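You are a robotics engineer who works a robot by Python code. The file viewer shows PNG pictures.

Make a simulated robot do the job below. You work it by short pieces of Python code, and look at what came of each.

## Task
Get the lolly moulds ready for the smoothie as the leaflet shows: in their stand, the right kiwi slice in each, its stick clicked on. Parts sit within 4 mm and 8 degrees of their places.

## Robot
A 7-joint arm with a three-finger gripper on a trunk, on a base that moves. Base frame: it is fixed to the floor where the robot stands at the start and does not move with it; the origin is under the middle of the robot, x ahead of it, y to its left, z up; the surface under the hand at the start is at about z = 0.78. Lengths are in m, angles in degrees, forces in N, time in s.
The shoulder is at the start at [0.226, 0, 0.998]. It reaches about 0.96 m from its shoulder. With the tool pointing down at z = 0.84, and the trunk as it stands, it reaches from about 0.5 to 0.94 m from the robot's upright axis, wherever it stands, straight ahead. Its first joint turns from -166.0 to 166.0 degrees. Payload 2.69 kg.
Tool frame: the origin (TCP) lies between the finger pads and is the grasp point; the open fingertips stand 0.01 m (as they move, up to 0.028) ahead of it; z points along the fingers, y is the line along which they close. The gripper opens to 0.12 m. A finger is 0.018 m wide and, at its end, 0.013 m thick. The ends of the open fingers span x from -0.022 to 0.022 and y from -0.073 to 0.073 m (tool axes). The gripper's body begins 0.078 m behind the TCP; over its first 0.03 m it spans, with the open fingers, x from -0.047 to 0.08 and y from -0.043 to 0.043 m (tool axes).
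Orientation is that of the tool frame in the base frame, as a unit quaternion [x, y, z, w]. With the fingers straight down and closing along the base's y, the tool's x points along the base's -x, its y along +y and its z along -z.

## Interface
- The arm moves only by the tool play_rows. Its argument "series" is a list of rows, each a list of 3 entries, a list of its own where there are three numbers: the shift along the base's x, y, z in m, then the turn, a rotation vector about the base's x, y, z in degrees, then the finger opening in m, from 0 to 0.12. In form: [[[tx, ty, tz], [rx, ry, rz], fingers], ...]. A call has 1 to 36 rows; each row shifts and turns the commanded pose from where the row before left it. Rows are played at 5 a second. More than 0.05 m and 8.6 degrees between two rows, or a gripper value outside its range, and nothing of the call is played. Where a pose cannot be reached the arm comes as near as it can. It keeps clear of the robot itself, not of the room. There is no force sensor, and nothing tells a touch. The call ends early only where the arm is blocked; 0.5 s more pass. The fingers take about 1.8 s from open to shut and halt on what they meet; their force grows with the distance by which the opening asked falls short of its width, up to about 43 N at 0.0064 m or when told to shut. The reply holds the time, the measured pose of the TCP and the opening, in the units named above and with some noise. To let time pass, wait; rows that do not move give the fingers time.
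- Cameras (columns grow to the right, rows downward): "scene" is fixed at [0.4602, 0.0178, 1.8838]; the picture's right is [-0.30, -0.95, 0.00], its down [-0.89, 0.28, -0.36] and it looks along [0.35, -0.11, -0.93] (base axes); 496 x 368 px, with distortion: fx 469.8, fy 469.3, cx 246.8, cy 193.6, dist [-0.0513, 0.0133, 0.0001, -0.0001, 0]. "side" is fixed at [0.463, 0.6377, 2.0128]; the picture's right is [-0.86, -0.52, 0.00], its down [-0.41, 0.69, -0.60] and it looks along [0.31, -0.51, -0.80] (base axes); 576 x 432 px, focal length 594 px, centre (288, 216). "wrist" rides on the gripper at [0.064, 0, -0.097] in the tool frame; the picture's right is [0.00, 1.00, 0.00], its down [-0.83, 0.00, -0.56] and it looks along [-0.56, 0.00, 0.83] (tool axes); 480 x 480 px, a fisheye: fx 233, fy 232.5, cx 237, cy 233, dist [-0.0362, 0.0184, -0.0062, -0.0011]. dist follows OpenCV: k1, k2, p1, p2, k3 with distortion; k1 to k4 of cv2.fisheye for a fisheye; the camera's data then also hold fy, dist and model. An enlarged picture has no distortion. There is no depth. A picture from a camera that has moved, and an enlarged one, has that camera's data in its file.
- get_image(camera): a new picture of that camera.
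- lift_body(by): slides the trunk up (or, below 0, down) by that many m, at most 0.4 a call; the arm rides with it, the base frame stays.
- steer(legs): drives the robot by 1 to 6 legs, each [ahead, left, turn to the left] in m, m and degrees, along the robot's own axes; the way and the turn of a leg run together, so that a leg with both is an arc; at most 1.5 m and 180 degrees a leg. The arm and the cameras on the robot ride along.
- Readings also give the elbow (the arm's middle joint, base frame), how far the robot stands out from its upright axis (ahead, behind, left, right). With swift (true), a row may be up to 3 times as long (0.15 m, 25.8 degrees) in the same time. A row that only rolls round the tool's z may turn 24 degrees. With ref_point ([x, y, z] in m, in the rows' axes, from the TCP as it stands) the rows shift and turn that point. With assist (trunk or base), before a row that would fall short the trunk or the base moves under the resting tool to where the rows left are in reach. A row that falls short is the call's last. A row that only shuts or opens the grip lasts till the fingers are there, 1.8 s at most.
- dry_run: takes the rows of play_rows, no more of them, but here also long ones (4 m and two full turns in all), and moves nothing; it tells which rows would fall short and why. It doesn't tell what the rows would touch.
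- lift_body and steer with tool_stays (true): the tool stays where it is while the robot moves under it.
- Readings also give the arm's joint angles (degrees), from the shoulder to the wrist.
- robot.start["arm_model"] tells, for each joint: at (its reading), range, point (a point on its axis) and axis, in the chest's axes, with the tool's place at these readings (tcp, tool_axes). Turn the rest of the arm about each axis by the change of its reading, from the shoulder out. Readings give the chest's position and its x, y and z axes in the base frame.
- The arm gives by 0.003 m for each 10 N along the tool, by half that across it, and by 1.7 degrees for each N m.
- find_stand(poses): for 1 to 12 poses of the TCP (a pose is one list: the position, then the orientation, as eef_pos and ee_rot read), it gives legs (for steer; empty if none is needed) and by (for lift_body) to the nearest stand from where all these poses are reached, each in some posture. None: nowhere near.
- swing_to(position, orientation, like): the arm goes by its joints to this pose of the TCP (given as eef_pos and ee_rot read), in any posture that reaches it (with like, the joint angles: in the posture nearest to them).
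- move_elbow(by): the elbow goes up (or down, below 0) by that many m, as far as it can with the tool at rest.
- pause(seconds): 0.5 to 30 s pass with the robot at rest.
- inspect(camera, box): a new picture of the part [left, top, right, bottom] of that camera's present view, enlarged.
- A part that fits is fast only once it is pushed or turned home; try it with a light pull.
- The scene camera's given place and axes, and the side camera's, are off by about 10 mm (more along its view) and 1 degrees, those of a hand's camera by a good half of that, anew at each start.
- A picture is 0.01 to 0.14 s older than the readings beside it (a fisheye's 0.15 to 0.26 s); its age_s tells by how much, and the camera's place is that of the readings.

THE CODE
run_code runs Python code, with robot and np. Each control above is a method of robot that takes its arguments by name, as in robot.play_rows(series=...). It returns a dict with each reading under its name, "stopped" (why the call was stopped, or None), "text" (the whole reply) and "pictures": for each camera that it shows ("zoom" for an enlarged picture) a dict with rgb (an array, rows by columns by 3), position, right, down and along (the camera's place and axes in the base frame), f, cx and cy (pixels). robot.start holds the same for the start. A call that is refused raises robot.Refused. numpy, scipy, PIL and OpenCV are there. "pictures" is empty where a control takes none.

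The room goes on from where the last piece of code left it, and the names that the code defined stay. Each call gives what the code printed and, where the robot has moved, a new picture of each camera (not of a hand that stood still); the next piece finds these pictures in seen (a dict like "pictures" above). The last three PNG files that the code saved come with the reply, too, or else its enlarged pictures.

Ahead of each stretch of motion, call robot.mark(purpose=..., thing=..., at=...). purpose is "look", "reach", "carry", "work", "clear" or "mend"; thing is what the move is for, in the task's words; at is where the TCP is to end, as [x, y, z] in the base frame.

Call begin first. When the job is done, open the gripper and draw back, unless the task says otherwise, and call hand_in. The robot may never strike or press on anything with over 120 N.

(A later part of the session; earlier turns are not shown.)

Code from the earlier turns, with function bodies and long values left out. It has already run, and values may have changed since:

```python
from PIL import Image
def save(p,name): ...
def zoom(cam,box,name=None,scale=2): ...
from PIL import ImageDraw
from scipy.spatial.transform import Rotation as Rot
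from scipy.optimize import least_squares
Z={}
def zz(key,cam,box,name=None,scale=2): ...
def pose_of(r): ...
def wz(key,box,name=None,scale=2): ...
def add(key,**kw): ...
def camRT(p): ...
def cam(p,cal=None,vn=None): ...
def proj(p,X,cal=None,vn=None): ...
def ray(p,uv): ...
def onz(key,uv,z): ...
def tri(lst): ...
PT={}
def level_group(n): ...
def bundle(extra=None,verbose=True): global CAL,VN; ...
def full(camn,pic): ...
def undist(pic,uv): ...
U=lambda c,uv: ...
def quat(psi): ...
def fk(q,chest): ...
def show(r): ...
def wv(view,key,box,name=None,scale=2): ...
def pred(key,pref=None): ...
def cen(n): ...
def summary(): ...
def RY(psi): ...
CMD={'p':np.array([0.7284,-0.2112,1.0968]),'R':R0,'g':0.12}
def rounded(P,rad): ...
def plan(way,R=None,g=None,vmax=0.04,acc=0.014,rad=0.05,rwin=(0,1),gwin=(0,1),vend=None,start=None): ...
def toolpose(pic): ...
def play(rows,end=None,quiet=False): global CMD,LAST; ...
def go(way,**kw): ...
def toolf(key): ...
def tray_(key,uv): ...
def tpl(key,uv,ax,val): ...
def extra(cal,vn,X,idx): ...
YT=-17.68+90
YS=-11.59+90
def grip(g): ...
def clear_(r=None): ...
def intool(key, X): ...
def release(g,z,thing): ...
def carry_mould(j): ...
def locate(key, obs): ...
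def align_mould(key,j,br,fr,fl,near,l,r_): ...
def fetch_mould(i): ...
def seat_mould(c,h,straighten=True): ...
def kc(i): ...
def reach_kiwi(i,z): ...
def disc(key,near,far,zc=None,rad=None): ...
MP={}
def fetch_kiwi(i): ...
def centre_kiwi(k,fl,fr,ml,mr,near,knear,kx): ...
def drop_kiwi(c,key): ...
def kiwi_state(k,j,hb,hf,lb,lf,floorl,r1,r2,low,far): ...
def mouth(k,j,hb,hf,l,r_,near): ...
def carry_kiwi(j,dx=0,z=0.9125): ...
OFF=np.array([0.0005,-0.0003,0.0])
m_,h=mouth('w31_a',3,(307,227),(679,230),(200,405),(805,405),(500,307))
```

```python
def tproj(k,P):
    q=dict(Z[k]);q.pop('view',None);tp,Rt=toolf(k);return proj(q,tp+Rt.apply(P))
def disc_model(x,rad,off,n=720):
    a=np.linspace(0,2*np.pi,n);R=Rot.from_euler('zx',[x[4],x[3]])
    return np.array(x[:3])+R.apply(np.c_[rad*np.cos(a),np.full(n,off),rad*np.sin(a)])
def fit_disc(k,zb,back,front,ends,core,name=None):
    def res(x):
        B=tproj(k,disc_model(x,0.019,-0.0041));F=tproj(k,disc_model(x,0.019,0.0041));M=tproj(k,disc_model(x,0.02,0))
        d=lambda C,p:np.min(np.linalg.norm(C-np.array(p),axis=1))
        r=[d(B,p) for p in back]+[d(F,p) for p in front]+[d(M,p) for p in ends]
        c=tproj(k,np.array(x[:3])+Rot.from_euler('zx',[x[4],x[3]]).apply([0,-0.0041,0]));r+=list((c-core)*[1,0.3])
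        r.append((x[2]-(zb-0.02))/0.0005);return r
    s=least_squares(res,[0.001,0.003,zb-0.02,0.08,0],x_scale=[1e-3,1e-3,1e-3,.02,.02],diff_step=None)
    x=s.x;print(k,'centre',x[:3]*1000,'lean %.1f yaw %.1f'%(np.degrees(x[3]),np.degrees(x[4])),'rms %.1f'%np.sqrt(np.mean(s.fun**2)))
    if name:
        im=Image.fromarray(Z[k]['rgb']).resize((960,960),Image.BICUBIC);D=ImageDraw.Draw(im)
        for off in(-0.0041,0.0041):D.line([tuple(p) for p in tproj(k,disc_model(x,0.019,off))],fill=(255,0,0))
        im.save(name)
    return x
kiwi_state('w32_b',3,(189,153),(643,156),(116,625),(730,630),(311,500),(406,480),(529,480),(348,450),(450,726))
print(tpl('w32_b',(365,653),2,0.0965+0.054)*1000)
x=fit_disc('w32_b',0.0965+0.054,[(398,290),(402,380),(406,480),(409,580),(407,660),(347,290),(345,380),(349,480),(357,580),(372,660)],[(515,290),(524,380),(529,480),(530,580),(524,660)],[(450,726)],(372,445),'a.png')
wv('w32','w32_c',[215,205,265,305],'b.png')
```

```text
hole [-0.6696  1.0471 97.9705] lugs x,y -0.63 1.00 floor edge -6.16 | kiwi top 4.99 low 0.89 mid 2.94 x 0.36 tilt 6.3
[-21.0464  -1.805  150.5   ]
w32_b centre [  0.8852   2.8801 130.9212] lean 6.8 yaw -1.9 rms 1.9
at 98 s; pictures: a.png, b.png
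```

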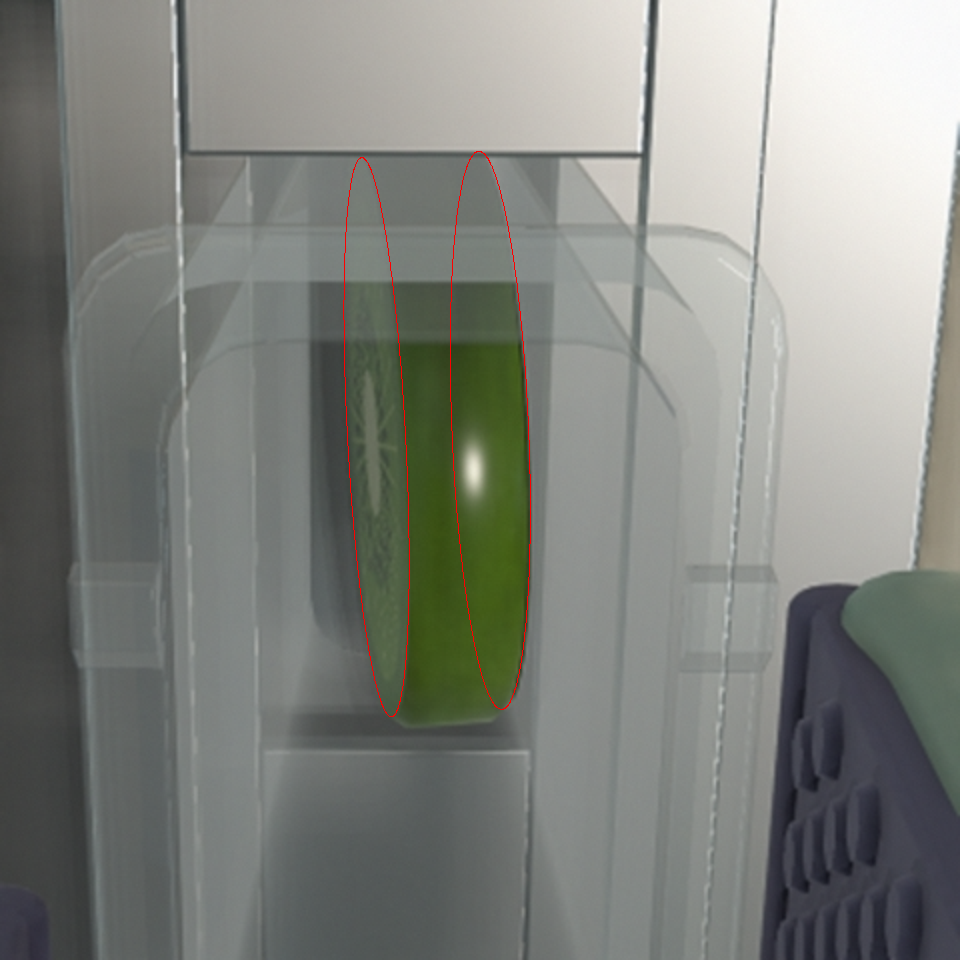

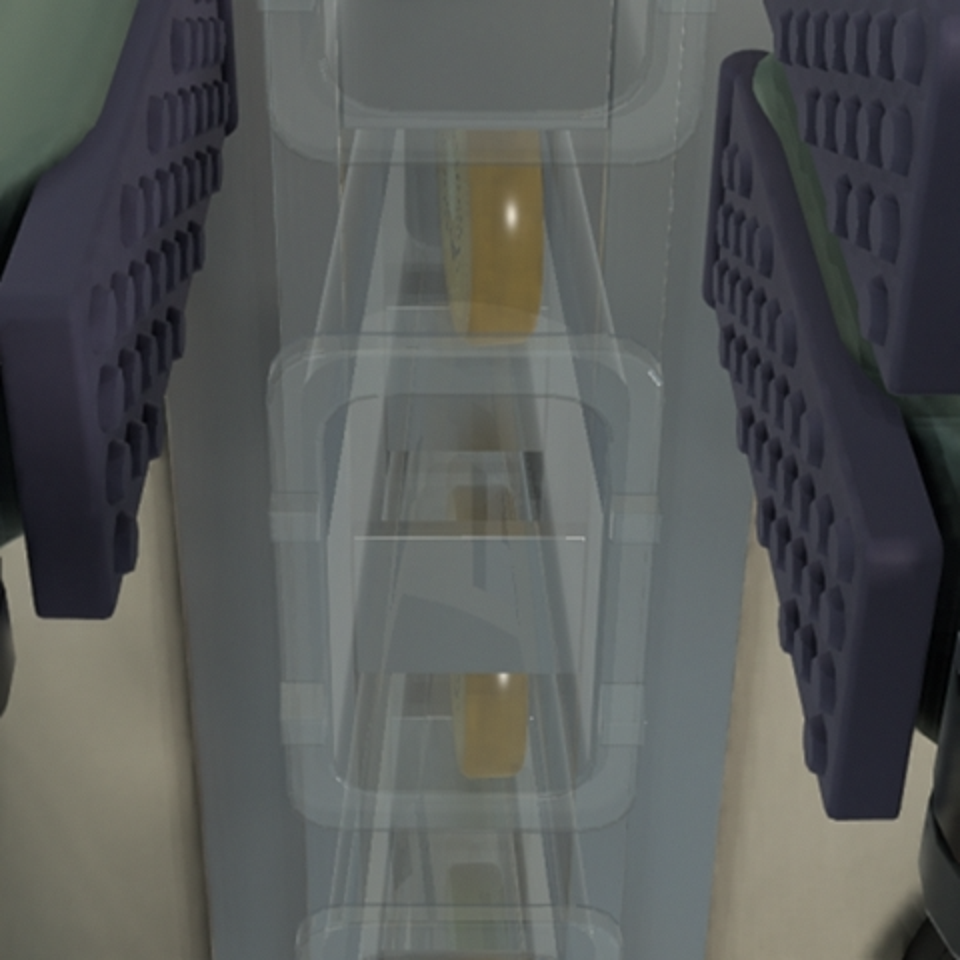

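```python
def enh(k,name,lo=50,gain=2.2):
    im=np.asarray(Z[k]['rgb']).astype(float);im=np.clip((im-lo)*gain,0,255).astype(np.uint8)
    Image.fromarray(im).resize((im.shape[1]*2,im.shape[0]*2),Image.BICUBIC).save(name)
wv('w32','w32_d',[220,258,260,298]);enh('w32_d','a.png')
wv('w32','w32_e',[220,295,260,335]);enh('w32_e','b.png')
wv('w32','w32_f',[220,210,260,250]);enh('w32_f','c.png')
```

```text
at 98 s; pictures: a.png, b.png, c.png
```

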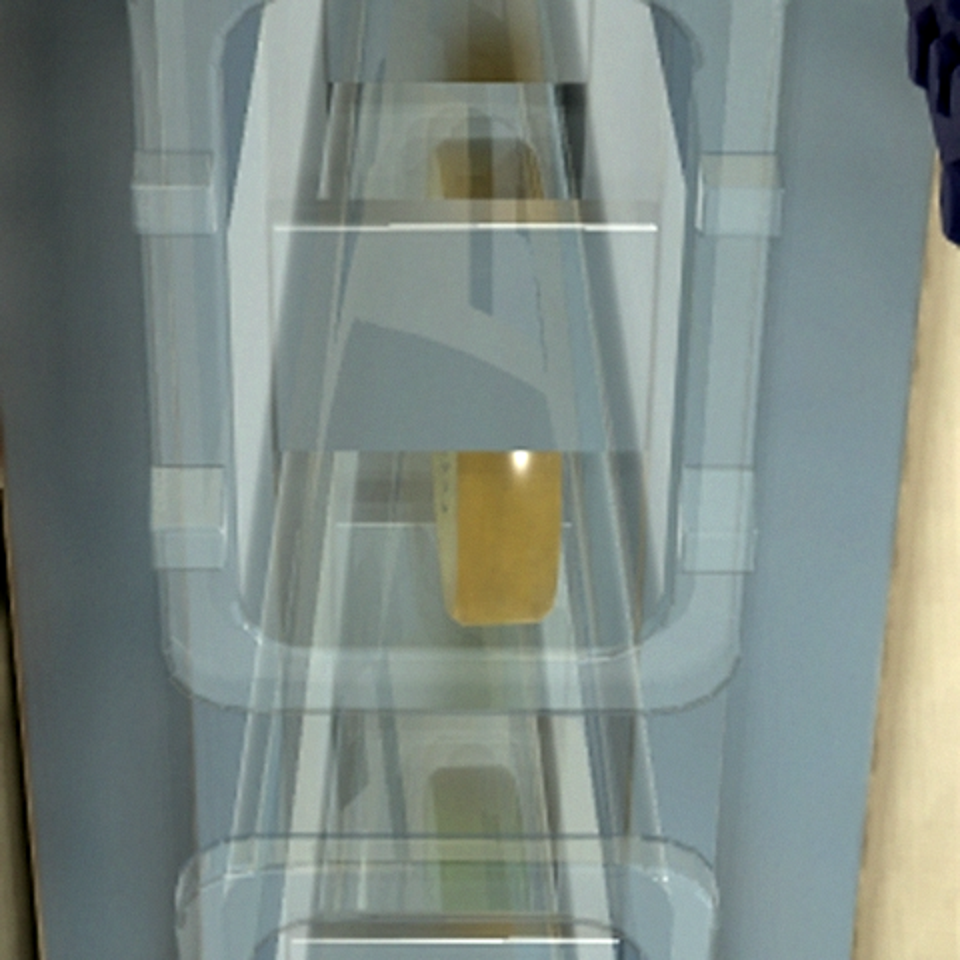

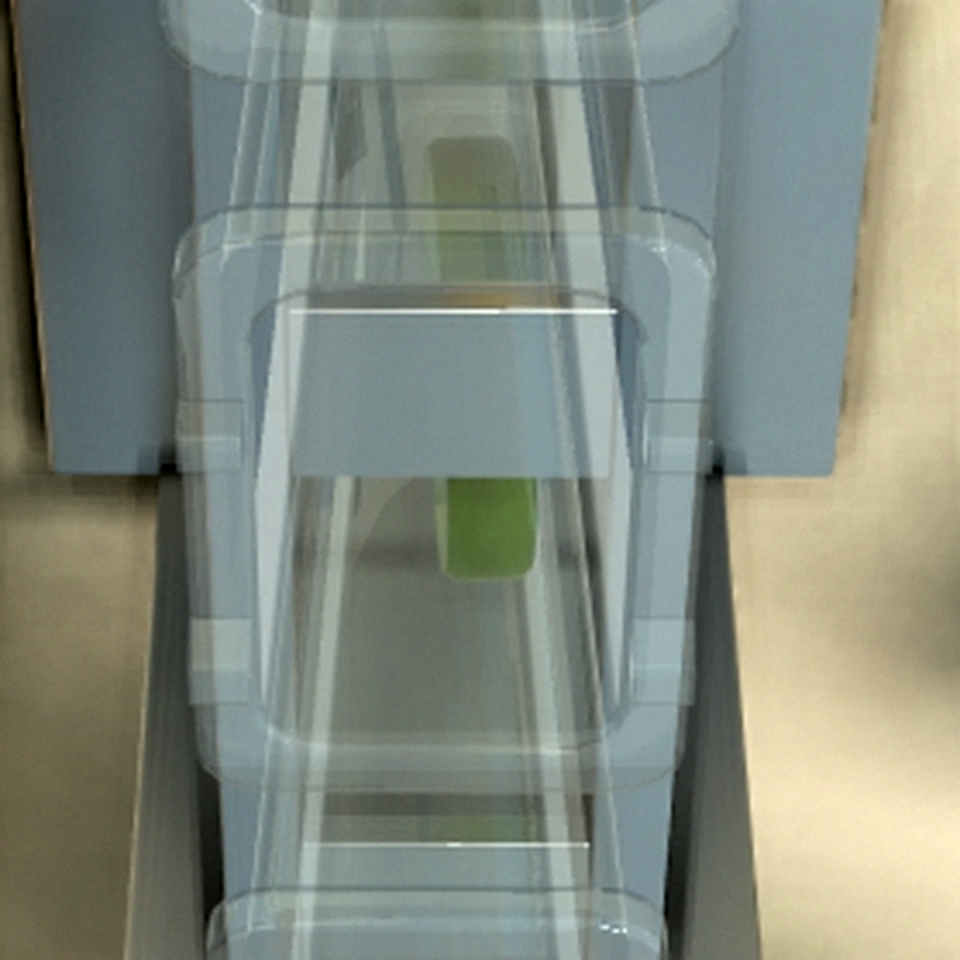

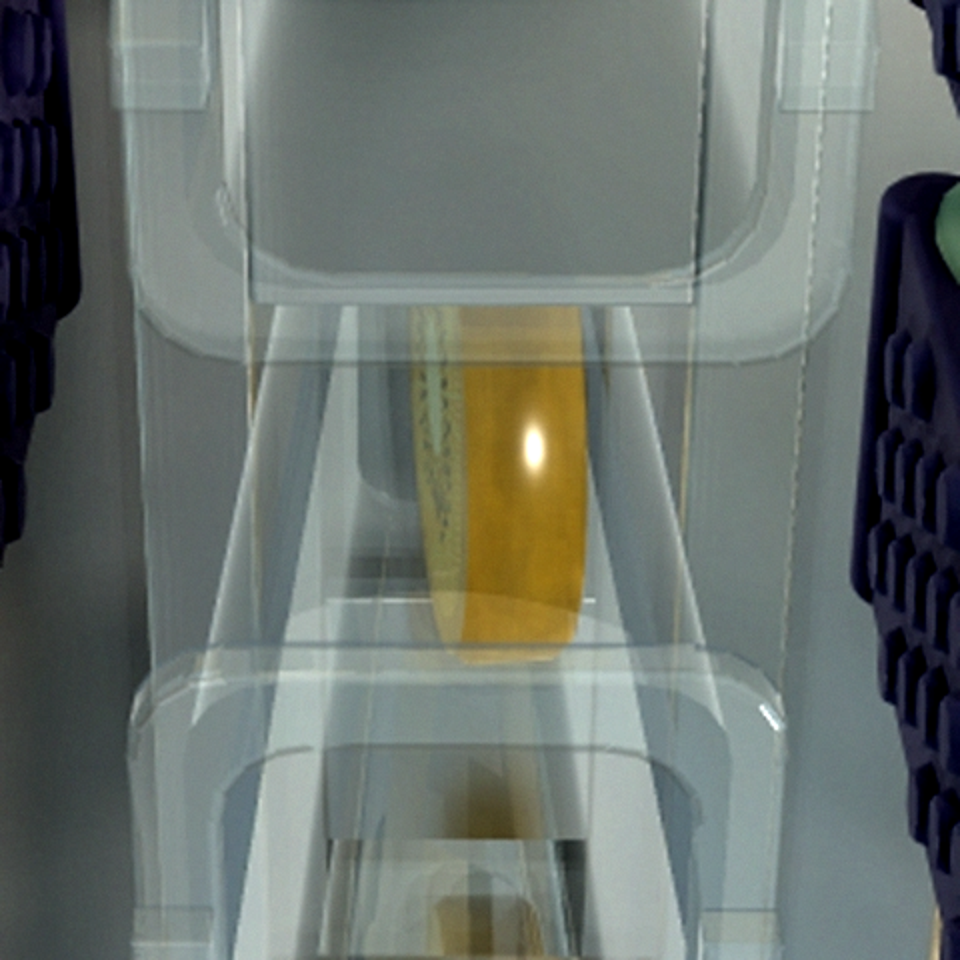

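```python
h3=np.array([-0.0007,0.001,0.0972])
def kpos(k,near,far,j):
    c,rr=disc(k,near,far,zc=h3[2]+0.035)
    t,a=tray_(k,near);t,b=tray_(k,far)
    def tang(d):
        s=(c-t)@d;return t+d*s
    A,B=tang(a),tang(b);print(k,'centre',c*1000,'r %.1f'%(rr*1000),'near',A*1000,'far',B*1000,'lean %.1f'%np.degrees((B[1]-A[1])/(A[2]-B[2])))
kpos('w32_d',(485,138),(502,625),1);kpos('w32_e',(472,135),(488,580),0)
print('H1 lower far',tpl('w32_d',(337,523),2,h3[2]+0.040)*1000,tpl('w32_d',(571,523),2,h3[2]+0.040)*1000)
print('H2 top far',tpl('w32_d',(275,228),2,h3[2])*1000,tpl('w32_d',(657,228),2,h3[2])*1000)
print('H1 top far',tpl('w32_e',(290,311),2,h3[2])*1000,tpl('w32_e',(616,311),2,h3[2])*1000)
print('H0 top far',tpl('w32_e',(307,845),2,h3[2])*1000,tpl('w32_e',(589,845),2,h3[2])*1000)
```

```text
w32_d centre [-148.4941    3.8349  132.2   ] r 20.1 near [-132.9041    3.0843  144.8551] far [-162.2832    4.5355  117.6009] lean 3.1
w32_e centre [-226.2181    3.7928  132.2   ] r 20.1 near [-212.9359    3.0354  147.3277] far [-237.7366    4.5148  115.6882] lean 2.7
H1 lower far [-170.3224   -9.6243  137.2   ] [-170.2172   11.049   137.2   ]
H2 top far [-102.2465  -12.237    97.2   ] [-102.1171   13.9675   97.2   ]
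H1 top far [-176.5142  -12.3408   97.2   ] [-176.3753   13.7197   97.2   ]
H0 top far [-250.5397  -12.0692   97.2   ] [-250.3926   13.662    97.2   ]
at 98 s; pictures: none, as the robot has not moved
```

```python
def sc(i):return (PT['S%dbl'%i]+PT['S%dfr'%i])/2
ZS=0.870
def reach_stick(i,z,zt=0.95,off=(0.0008,-0.0003,0)):
    m=sc(i)+np.array(off)
    robot.mark(purpose='reach',thing='stick',at=[float(m[0]),float(m[1]),ZS])
    way=[[0.822,-0.19,zt],[m[0],m[1],0.94],[m[0],m[1],z]]
    rows,end=plan(way,R=RY(YT),rad=[0.06,0.018],rwin=(0,0.7),vend=0.007,vmax=0.045)
    t=robot.dry_run(series=rows)['text'];assert t.startswith('every'),t
    return rows
r=play(reach_stick(2,0.905));clear_()
wv('w33','w33_a',[190,135,290,235],'a.png');pred('w33_a');print(toolf('w33_a')[0]-CMD['p'])
```

```text
t 101.9 rows 19 stopped None cmd [0.7655 0.1031 0.905 ] err mm [ 1.5  0.4 -0.2] rot err [ 0.07 -0.09  0.11] gap 0.03
   q [-85.8, 102.0, 73.9, 121.2, 71.2, 97.1, 69.2] elbow [0.4688, 0.298, 1.0829] chest [0.3079, -0.0486, 0.9986] quat [-0.591, 0.807, 0.0, 0.001]
   plant clearance upper/fore/elbow/hand [0.25  0.297 0.474 0.263]
w33_a S2bl=(235,540),S2br=(226,357),S2fl=(743,548),S2fr=(755,360)
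[ 0.0006  0.0004 -0.001 ]
at 102 s; pictures: scene, wrist, side, a.png
```

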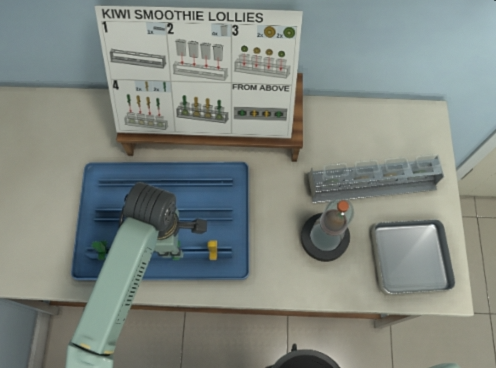

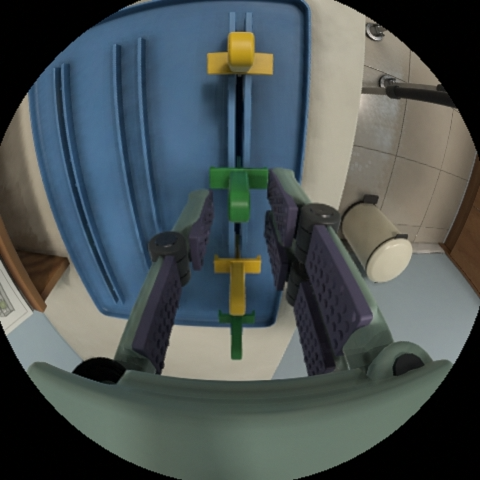

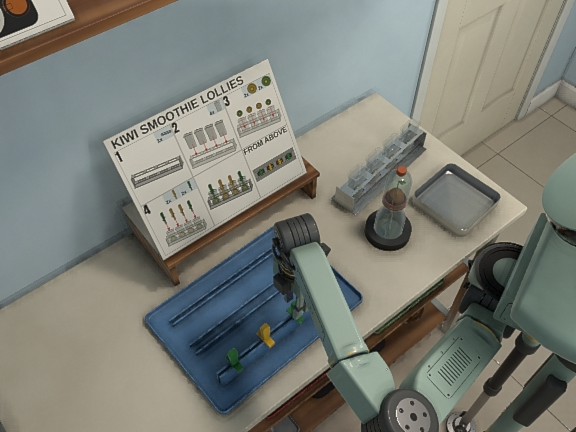

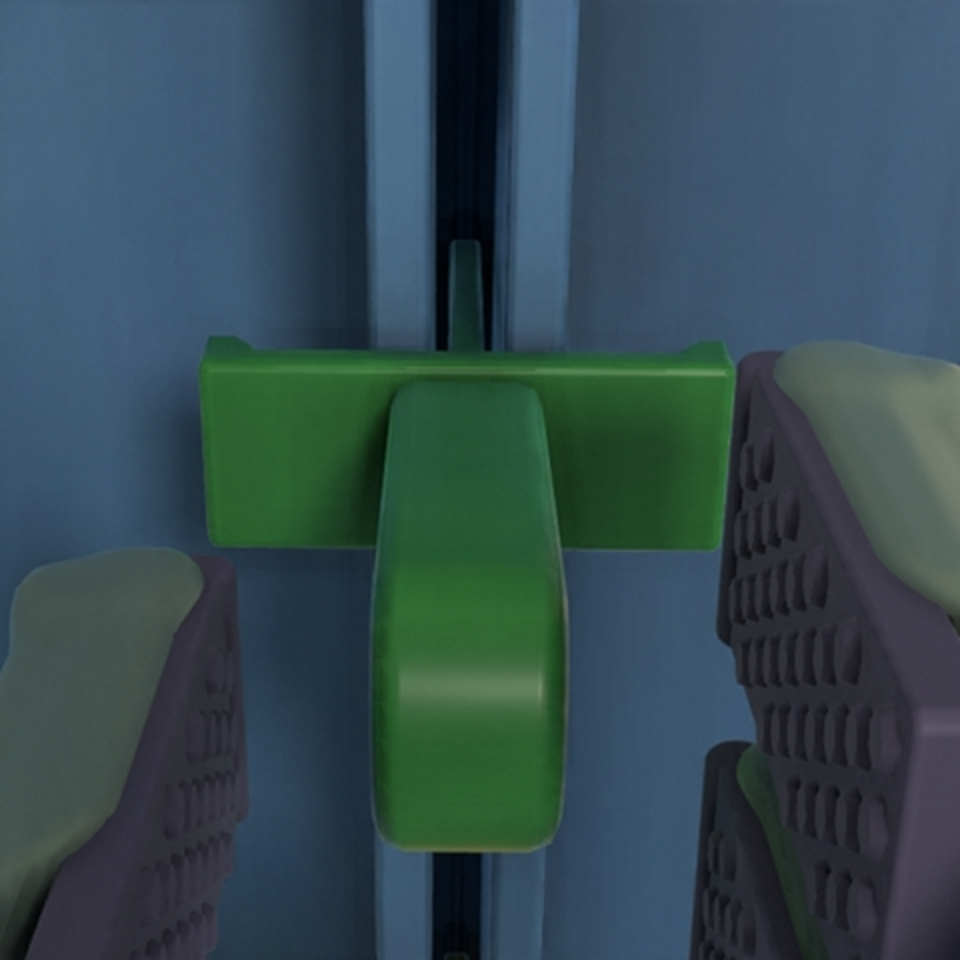

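```python
def bar(k,br,fr,bl,fl,L=0.0432):
    z=least_squares(lambda z:[(tpl(k,fr,2,z[0])-tpl(k,br,2,z[0]))[1]+(tpl(k,fl,2,z[0])-tpl(k,bl,2,z[0]))[1]-2*L],[0.05]).x[0]
    P=np.array([tpl(k,u,2,z) for u in(br,fr,bl,fl)]);print(P*1000);return P.mean(0)
b=bar('w33_a',(201,364),(735,369),(210,547),(720,549));print(b*1000)
P=np.array([tpl('w33_a',u,2,0.0695) for u in((201,364),(735,369),(210,547),(720,549))]);print(P*1000,P.mean(0)*1000)
print('blade tip',tpl('w33_a',(466,241),0,P.mean(0)[0]+0.0055)*1000)
t=CMD['p']+CMD['R'].apply([P.mean(0)[0],P.mean(0)[1],0]);t[2]=ZS;SOFF=t-sc(2);SOFF[2]=0;print(SOFF)
rows,end=plan([t],vmax=0.02,acc=0.01,vend=0.005)
r=play(rows+grip(0.004))
wv('w34','w34_a',[190,135,290,235],'a.png');print(toolf('w34_a')[0]-CMD['p'])
```

```text
[[  7.3102 -21.9331  72.2273]
 [  7.0929  21.1756  72.2273]
 [ -8.3493 -22.1473  72.2273]
 [ -8.3345  21.144   72.2273]]
[-0.5702 -0.4402 72.2273]
[[  8.1644 -21.5993  69.5   ]
 [  7.9508  20.7902  69.5   ]
 [ -7.2338 -21.8099  69.5   ]
 [ -7.2193  20.7592  69.5   ]] [ 0.4155 -0.465  69.5   ]
blade tip [  5.9155  -0.2884 116.3051]
[ 0.0011 -0.0008  0.    ]
t 103.9 rows 5 stopped None cmd [0.7658 0.1025 0.87  ] err mm [1.7 0.1 0.4] rot err [ 0.07 -0.09  0.11] gap 0.0119
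   q [-85.9, 99.8, 77.7, 123.0, 75.1, 94.7, 68.6] elbow [0.4671, 0.2984, 1.0665] chest [0.3078, -0.0486, 0.9986] quat [-0.591, 0.807, 0.0, 0.001]
[-0.0002 -0.0002  0.0004]
at 104 s; pictures: scene, wrist, side, a.png
```

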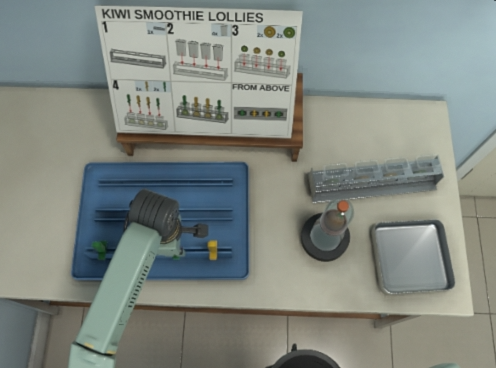

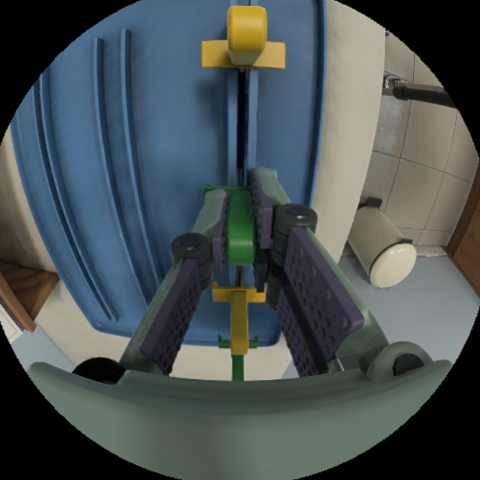

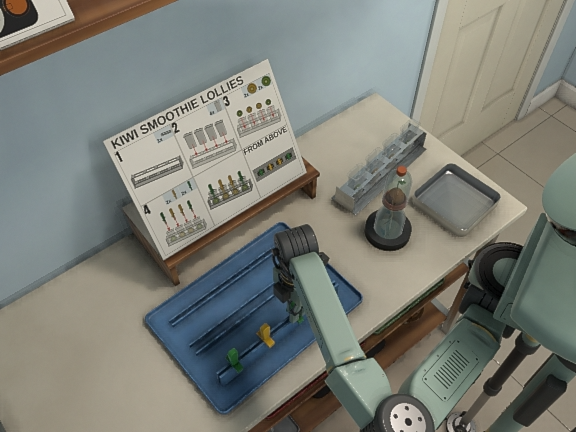

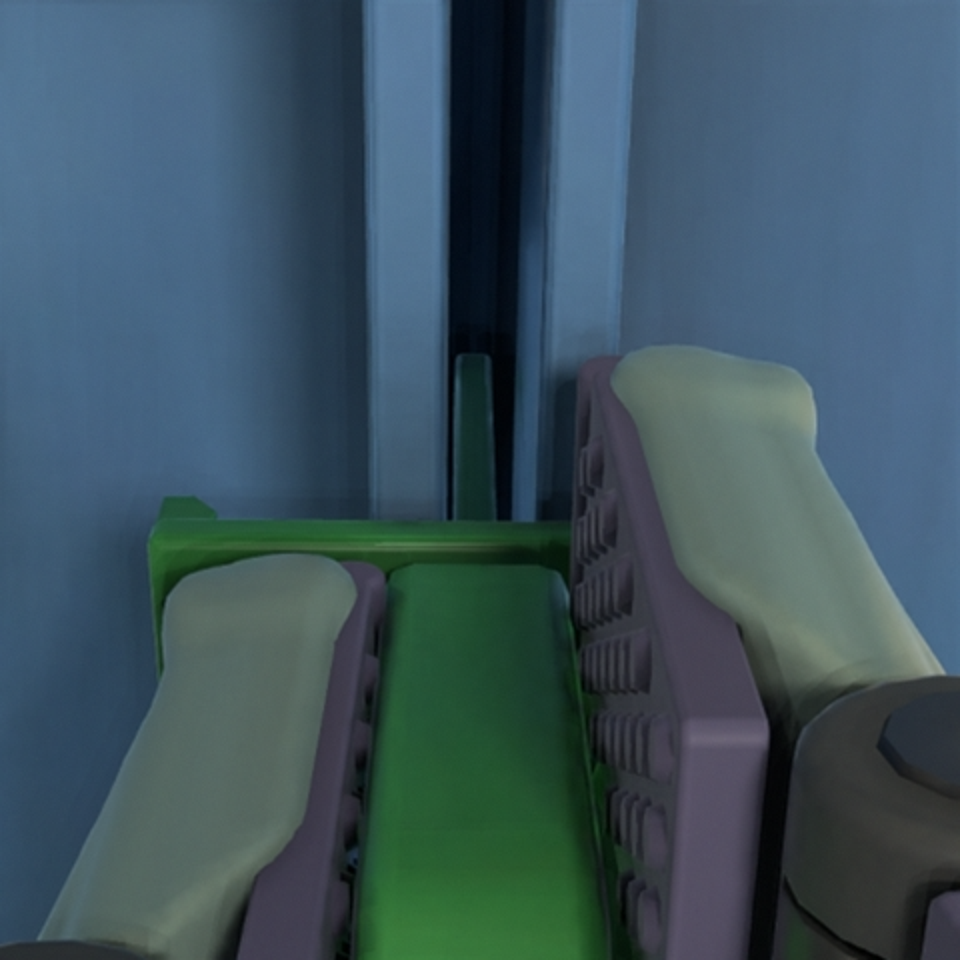

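```python
LB=np.mean([np.linalg.norm(PT['S%dbl'%i]-PT['S%dfl'%i]) for i in range(4)]);WB=np.mean([np.linalg.norm(PT['S%dfr'%i]-PT['S%dfl'%i]) for i in range(4)]);print(LB,WB,np.linalg.norm(PT['S3br']-PT['S3fr']))
for z in(0.034,0.035,0.036,0.037):print(tpl('w34_a',(149,543),2,z)*1000)
print('tip',tpl('w34_a',(473,355),0,0.006)*1000,'hook',tpl('w34_a',(163,497),0,0.0075)*1000,tpl('w34_a',(195,497),0,0.0075)*1000,'under',tpl('w34_a',(216,519),0,0.008)*1000)
def carry_stick(j,z=0.930):
    h=MP[j]+OFF;a=CMD['p']
    robot.mark(purpose='carry',thing='stick',at=[float(h[0]),float(h[1]),0.917])
    way=[[a[0],a[1],0.99],[0.822,-0.19,0.99],[h[0],h[1],0.99],[h[0],h[1],z]]
    rows,end=plan(way,R=RY(YS),rad=[0.04,0.06,0.018],rwin=(0.25,0.8),vend=0.005,vmax=0.045)
    t=robot.dry_run(series=rows)['text'];assert t.startswith('every'),t
    return play(rows)
OFF=np.array([0.0,0.0,0.0])
r=carry_stick(3);clear_()
wv('w35','w35_a',[190,130,290,230],'a.png');pred('w35_a');print(toolf('w35_a')[0]-CMD['p'])
```

```text
0.04249064123613812 0.015708185088705147 0.04258512355526693
[  7.5438 -21.3647  34.    ]
[  7.1369 -21.5199  35.    ]
[  6.7299 -21.6751  36.    ]
[  6.323  -21.8303  37.    ]
tip [ 6.      0.0852 79.1619] hook [  7.5    -21.4423  42.3081] [  7.5    -19.2575  42.3337] under [  8.     -17.2825  37.0583]
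t 108.9 rows 23 stopped None cmd [ 0.7771 -0.5236  0.93  ] err mm [ 2.   0.5 -0.4] rot err [-0.09 -0.07 -0.18] gap 0.0119
   q [14.4, 109.3, 89.9, 72.0, 71.7, 95.9, 14.5] elbow [0.7297, -0.1689, 1.1181] chest [0.3078, -0.0485, 0.998] quat [-0.631, 0.776, -0.001, 0.0]
   plant clearance upper/fore/elbow/hand [0.054 0.052 0.034 0.204]
w35_a H2br=(346,876),H2fr=(595,880),H3bl=(341,695),H3br=(321,125),H3fl=(604,695),H3fr=(631,128)
[-0.0002 -0.0003 -0.0004]
at 109 s; pictures: scene, wrist, side, a.png
```

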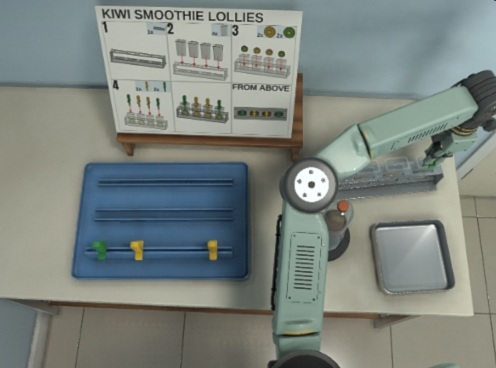

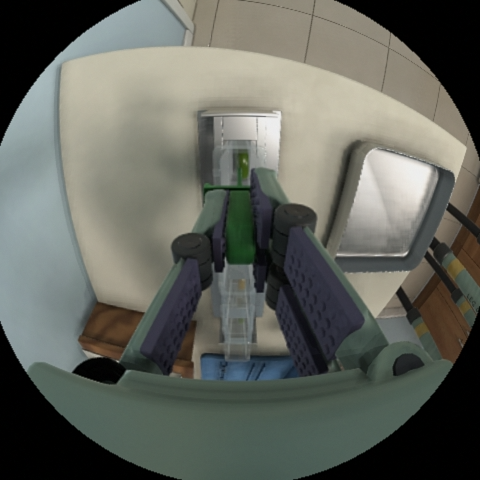

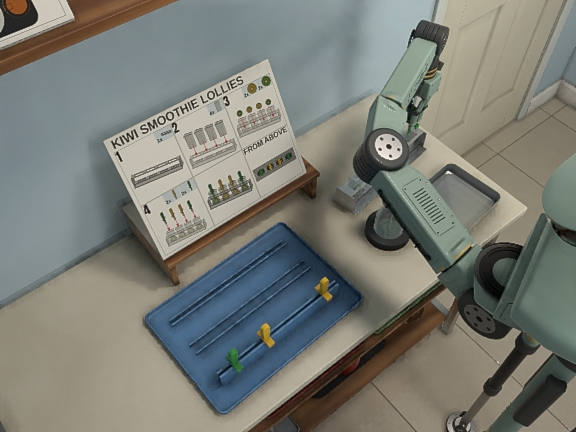

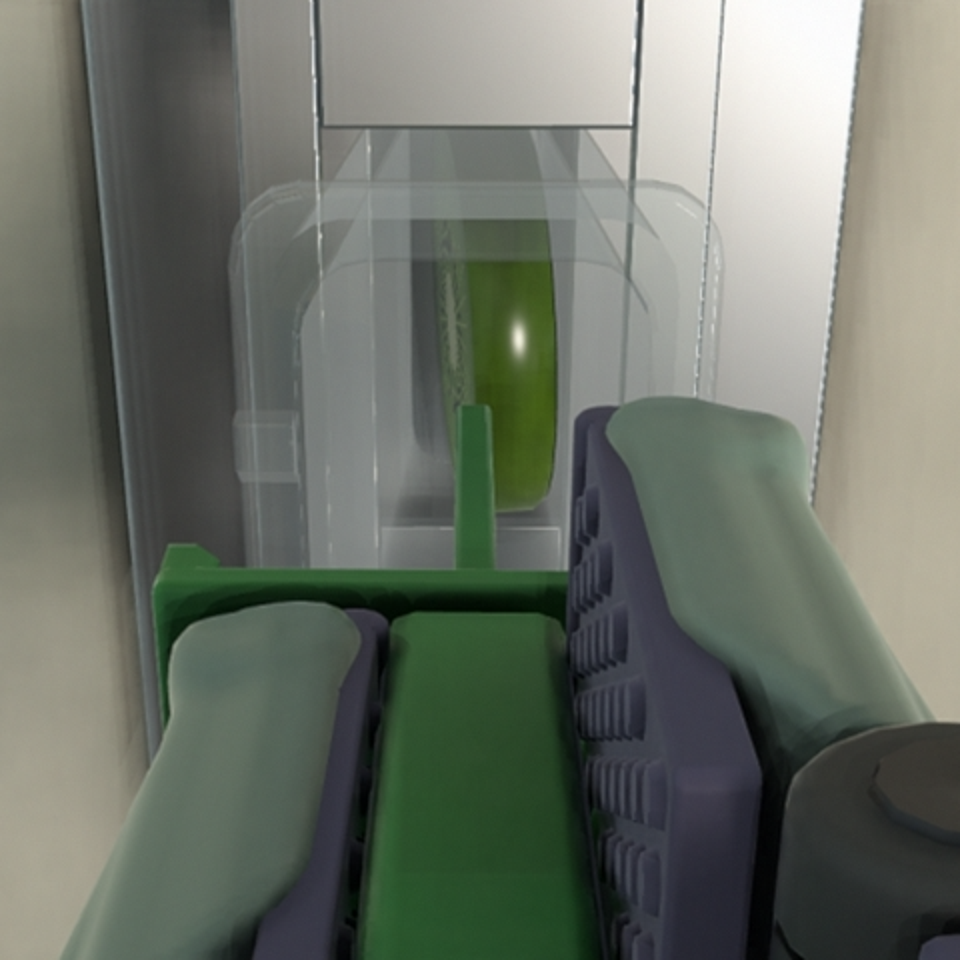

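```python
def align_stick(k,j,hb,hf,l,r_,near,lugfar,corner,tip):
    m_,h=mouth(k,j,hb,hf,l,r_,near)
    lg=tpl(k,lugfar,2,m_[2]-0.003);c=tpl(k,corner,2,0.034);zc=least_squares(lambda z:[tpl(k,corner,2,z[0])[1]+0.02135],[0.034]).x[0];c=tpl(k,corner,2,zc)
    print('lug far edge',lg*1000,'bar corner',c*1000,'bar centre x %.2f'%((c[0]-0.00785)*1000),'tip',tpl(k,tip,2,zc+0.045)*1000)
    return m_,c,lg
m_,c,lg=align_stick('w35_a',3,(321,128),(634,129),(229,255),(724,255),(477,187),(267,482),(153,592),(474,406))
print('lug near top edge',tpl('w35_a',(267,425),2,m_[2]-0.003)*1000)
```

```text
hole [-0.7221  0.4725 91.3826] rim z 52.7 x -0.18 y -0.10
lug far edge [  9.4868 -14.9885  49.675 ] bar corner [  7.5301 -21.35    33.8634] bar centre x -0.32 tip [ 6.0299  0.1571 78.8634]
lug near top edge [ 13.6217 -14.8004  49.675 ]
at 109 s; pictures: none, as the robot has not moved
```

```python
t=CMD['p'].copy();t[2]=0.9143
rows,end=plan([t],vmax=0.005,acc=0.004,vend=0.003)
r=play(rows)
wv('w36','w36_a',[190,130,290,230],'a.png');print(toolf('w36_a')[0]-CMD['p'])
zz('t','scene',[400,135,460,180],'b.png')
```

```text
t 110.2 rows 4 stopped None cmd [ 0.7771 -0.5236  0.9143] err mm [ 0.4 -0.8  2.6] rot err [-0.09 -0.07 -0.18] gap 0.0119
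   q [14.3, 108.3, 90.5, 72.7, 72.3, 94.8, 14.2] elbow [0.7303, -0.1683, 1.1129] chest [0.3075, -0.0483, 0.9981] quat [-0.631, 0.776, -0.001, 0.0]
[-0.0006 -0.0001  0.003 ]
at 110 s; pictures: scene, wrist, side, a.png, b.png
```

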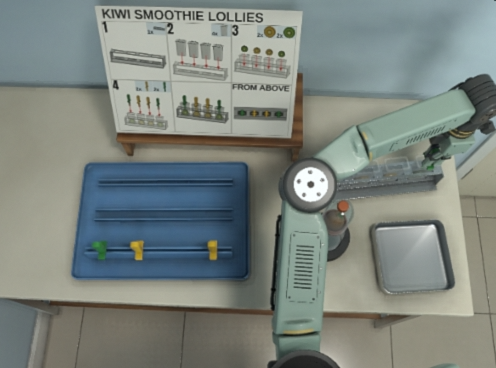

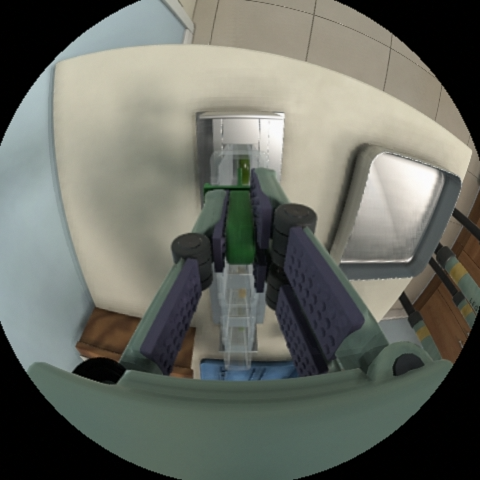

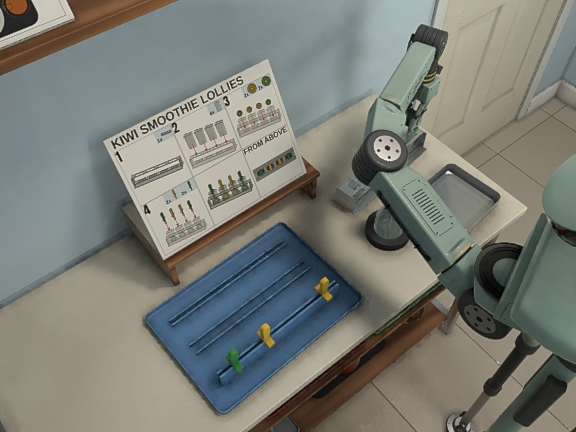

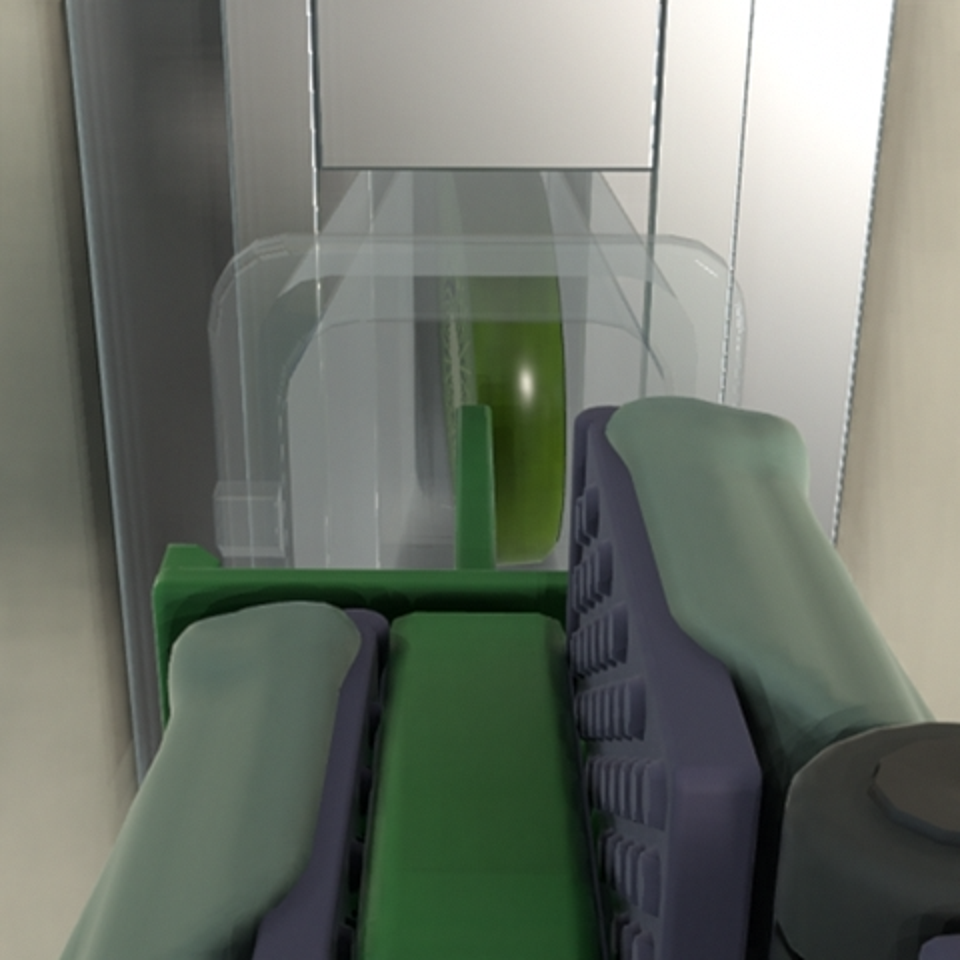

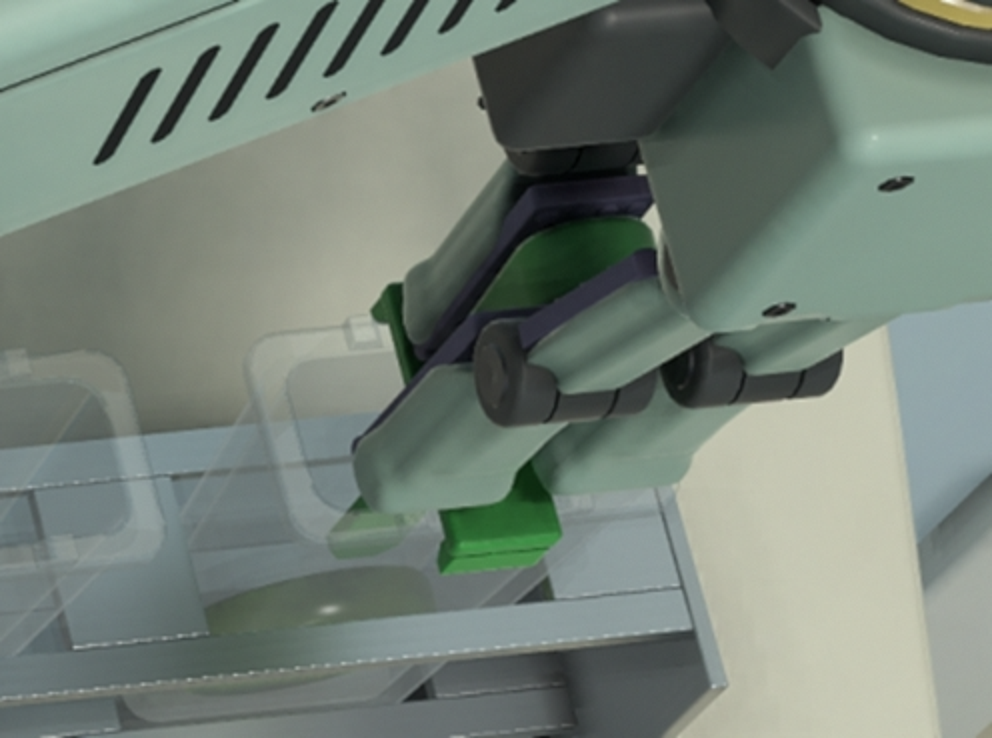

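```python
m_,h=mouth('w36_a',3,(318,169),(657,171),(208,320),(747,320),(477,242))
robot.mark(purpose='work',thing='stick',at=[float(CMD['p'][0]),float(CMD['p'][1]),0.9143])
t=CMD['p'].copy();t[2]=0.9093
rows,end=plan([t],vmax=0.002,acc=0.004,vend=0.003)
r=play(rows)
wv('w37','w37_a',[190,130,290,230],'a.png');print(toolf('w37_a')[0]-CMD['p'])
zz('t','scene',[400,135,460,180],'b.png')
```

```text
hole [-0.9842  1.1012 75.9088] rim z 38.7 x -0.55 y -0.17
t 111.0 rows 3 stopped None cmd [ 0.7771 -0.5236  0.9093] err mm [ 0.7 -0.4  7.1] rot err [-0.18 -0.14 -0.18] gap 0.0119
   q [14.2, 108.3, 90.5, 72.9, 72.4, 94.7, 14.1] elbow [0.7319, -0.1687, 1.1121] chest [0.3059, -0.0501, 0.9971] quat [-0.631, 0.776, -0.002, 0.0]
[-0.0013  0.0003  0.0081]
at 111 s; pictures: scene, wrist, side, a.png, b.png
```

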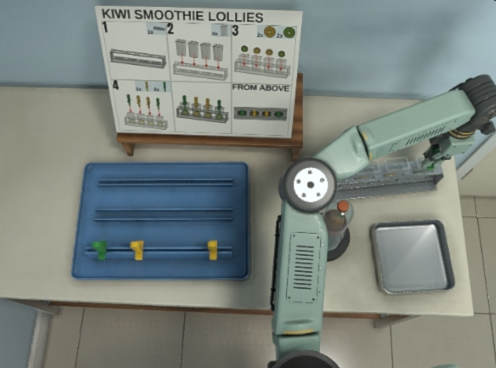

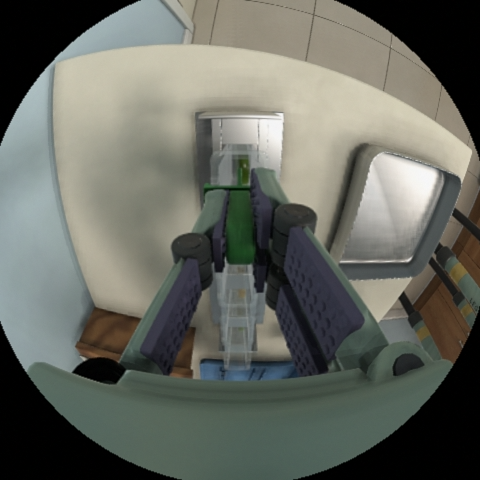

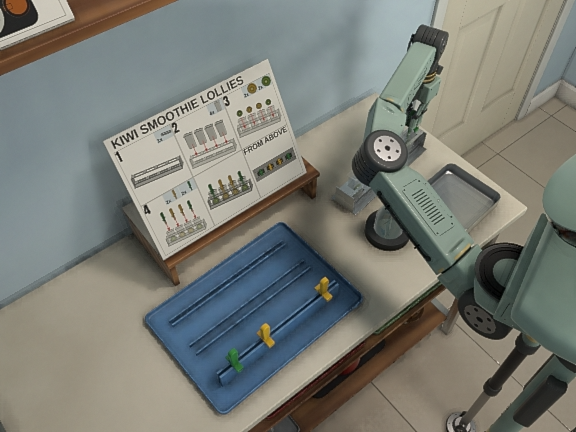

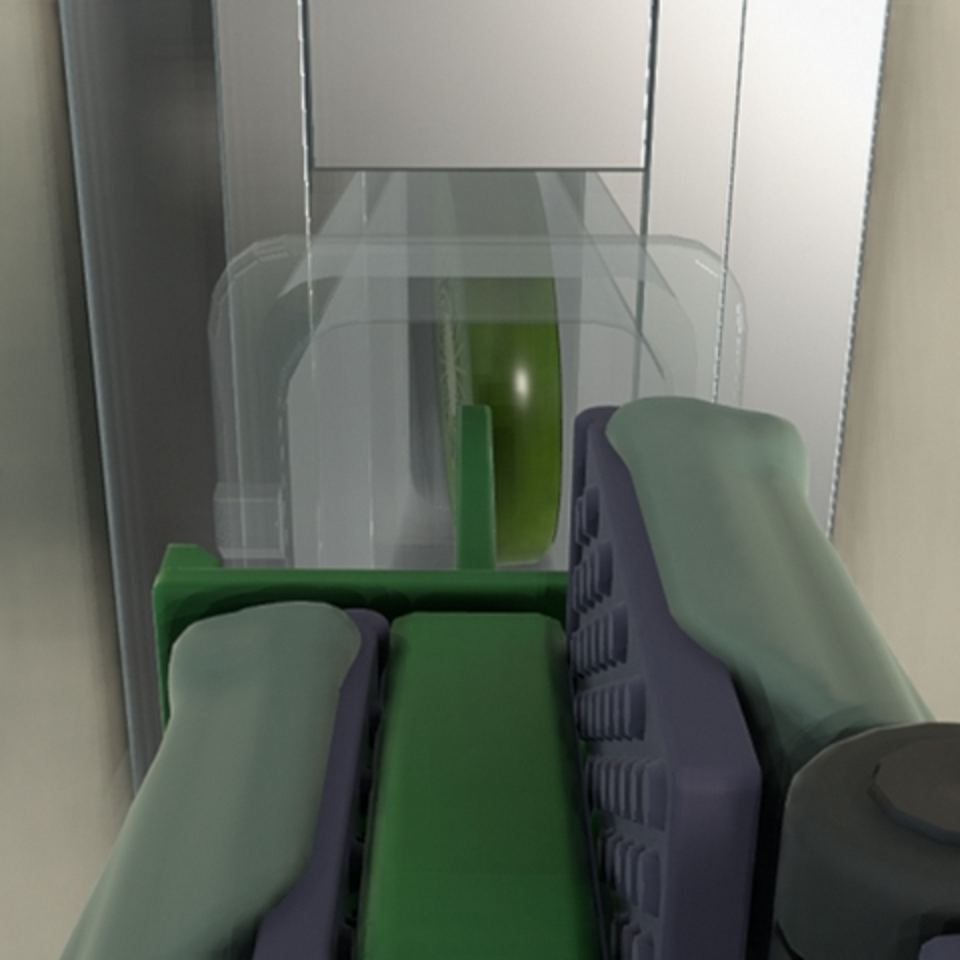

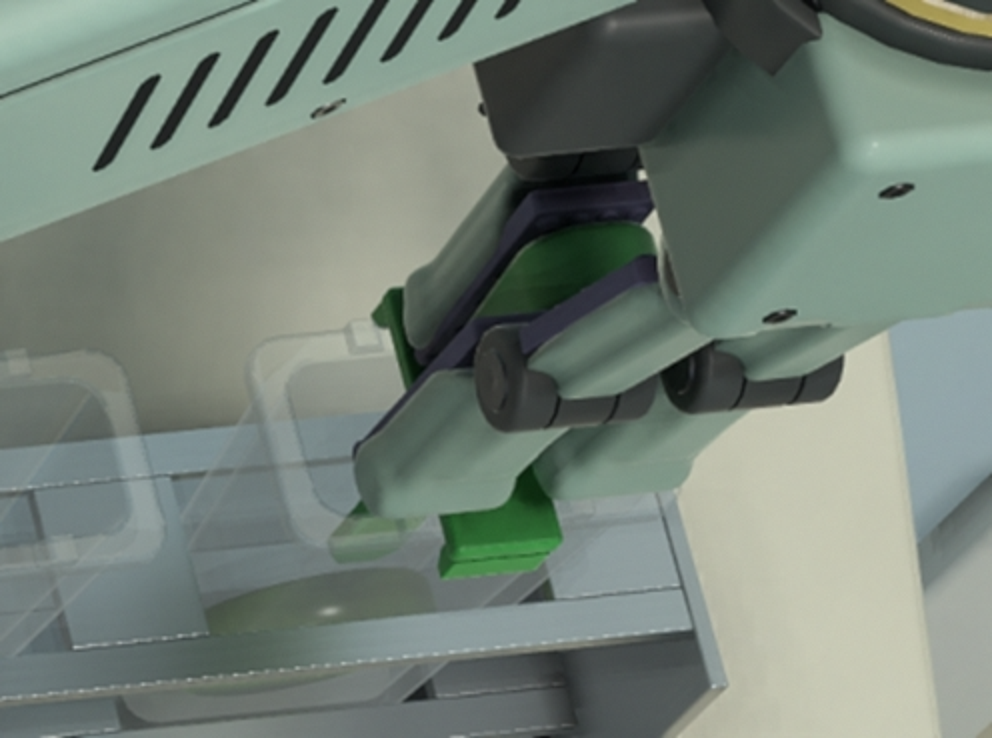

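```python
wv('w37','w37_b',[198,165,228,195]);enh('w37_b','a.png',20,1.8)
zz('t','scene',[416,148,440,172]);enh('t','b.png',20,1.4)
zz('t2','side',[390,105,440,155],'c.png')
```

```text
at 111 s; pictures: a.png, b.png, c.png
```

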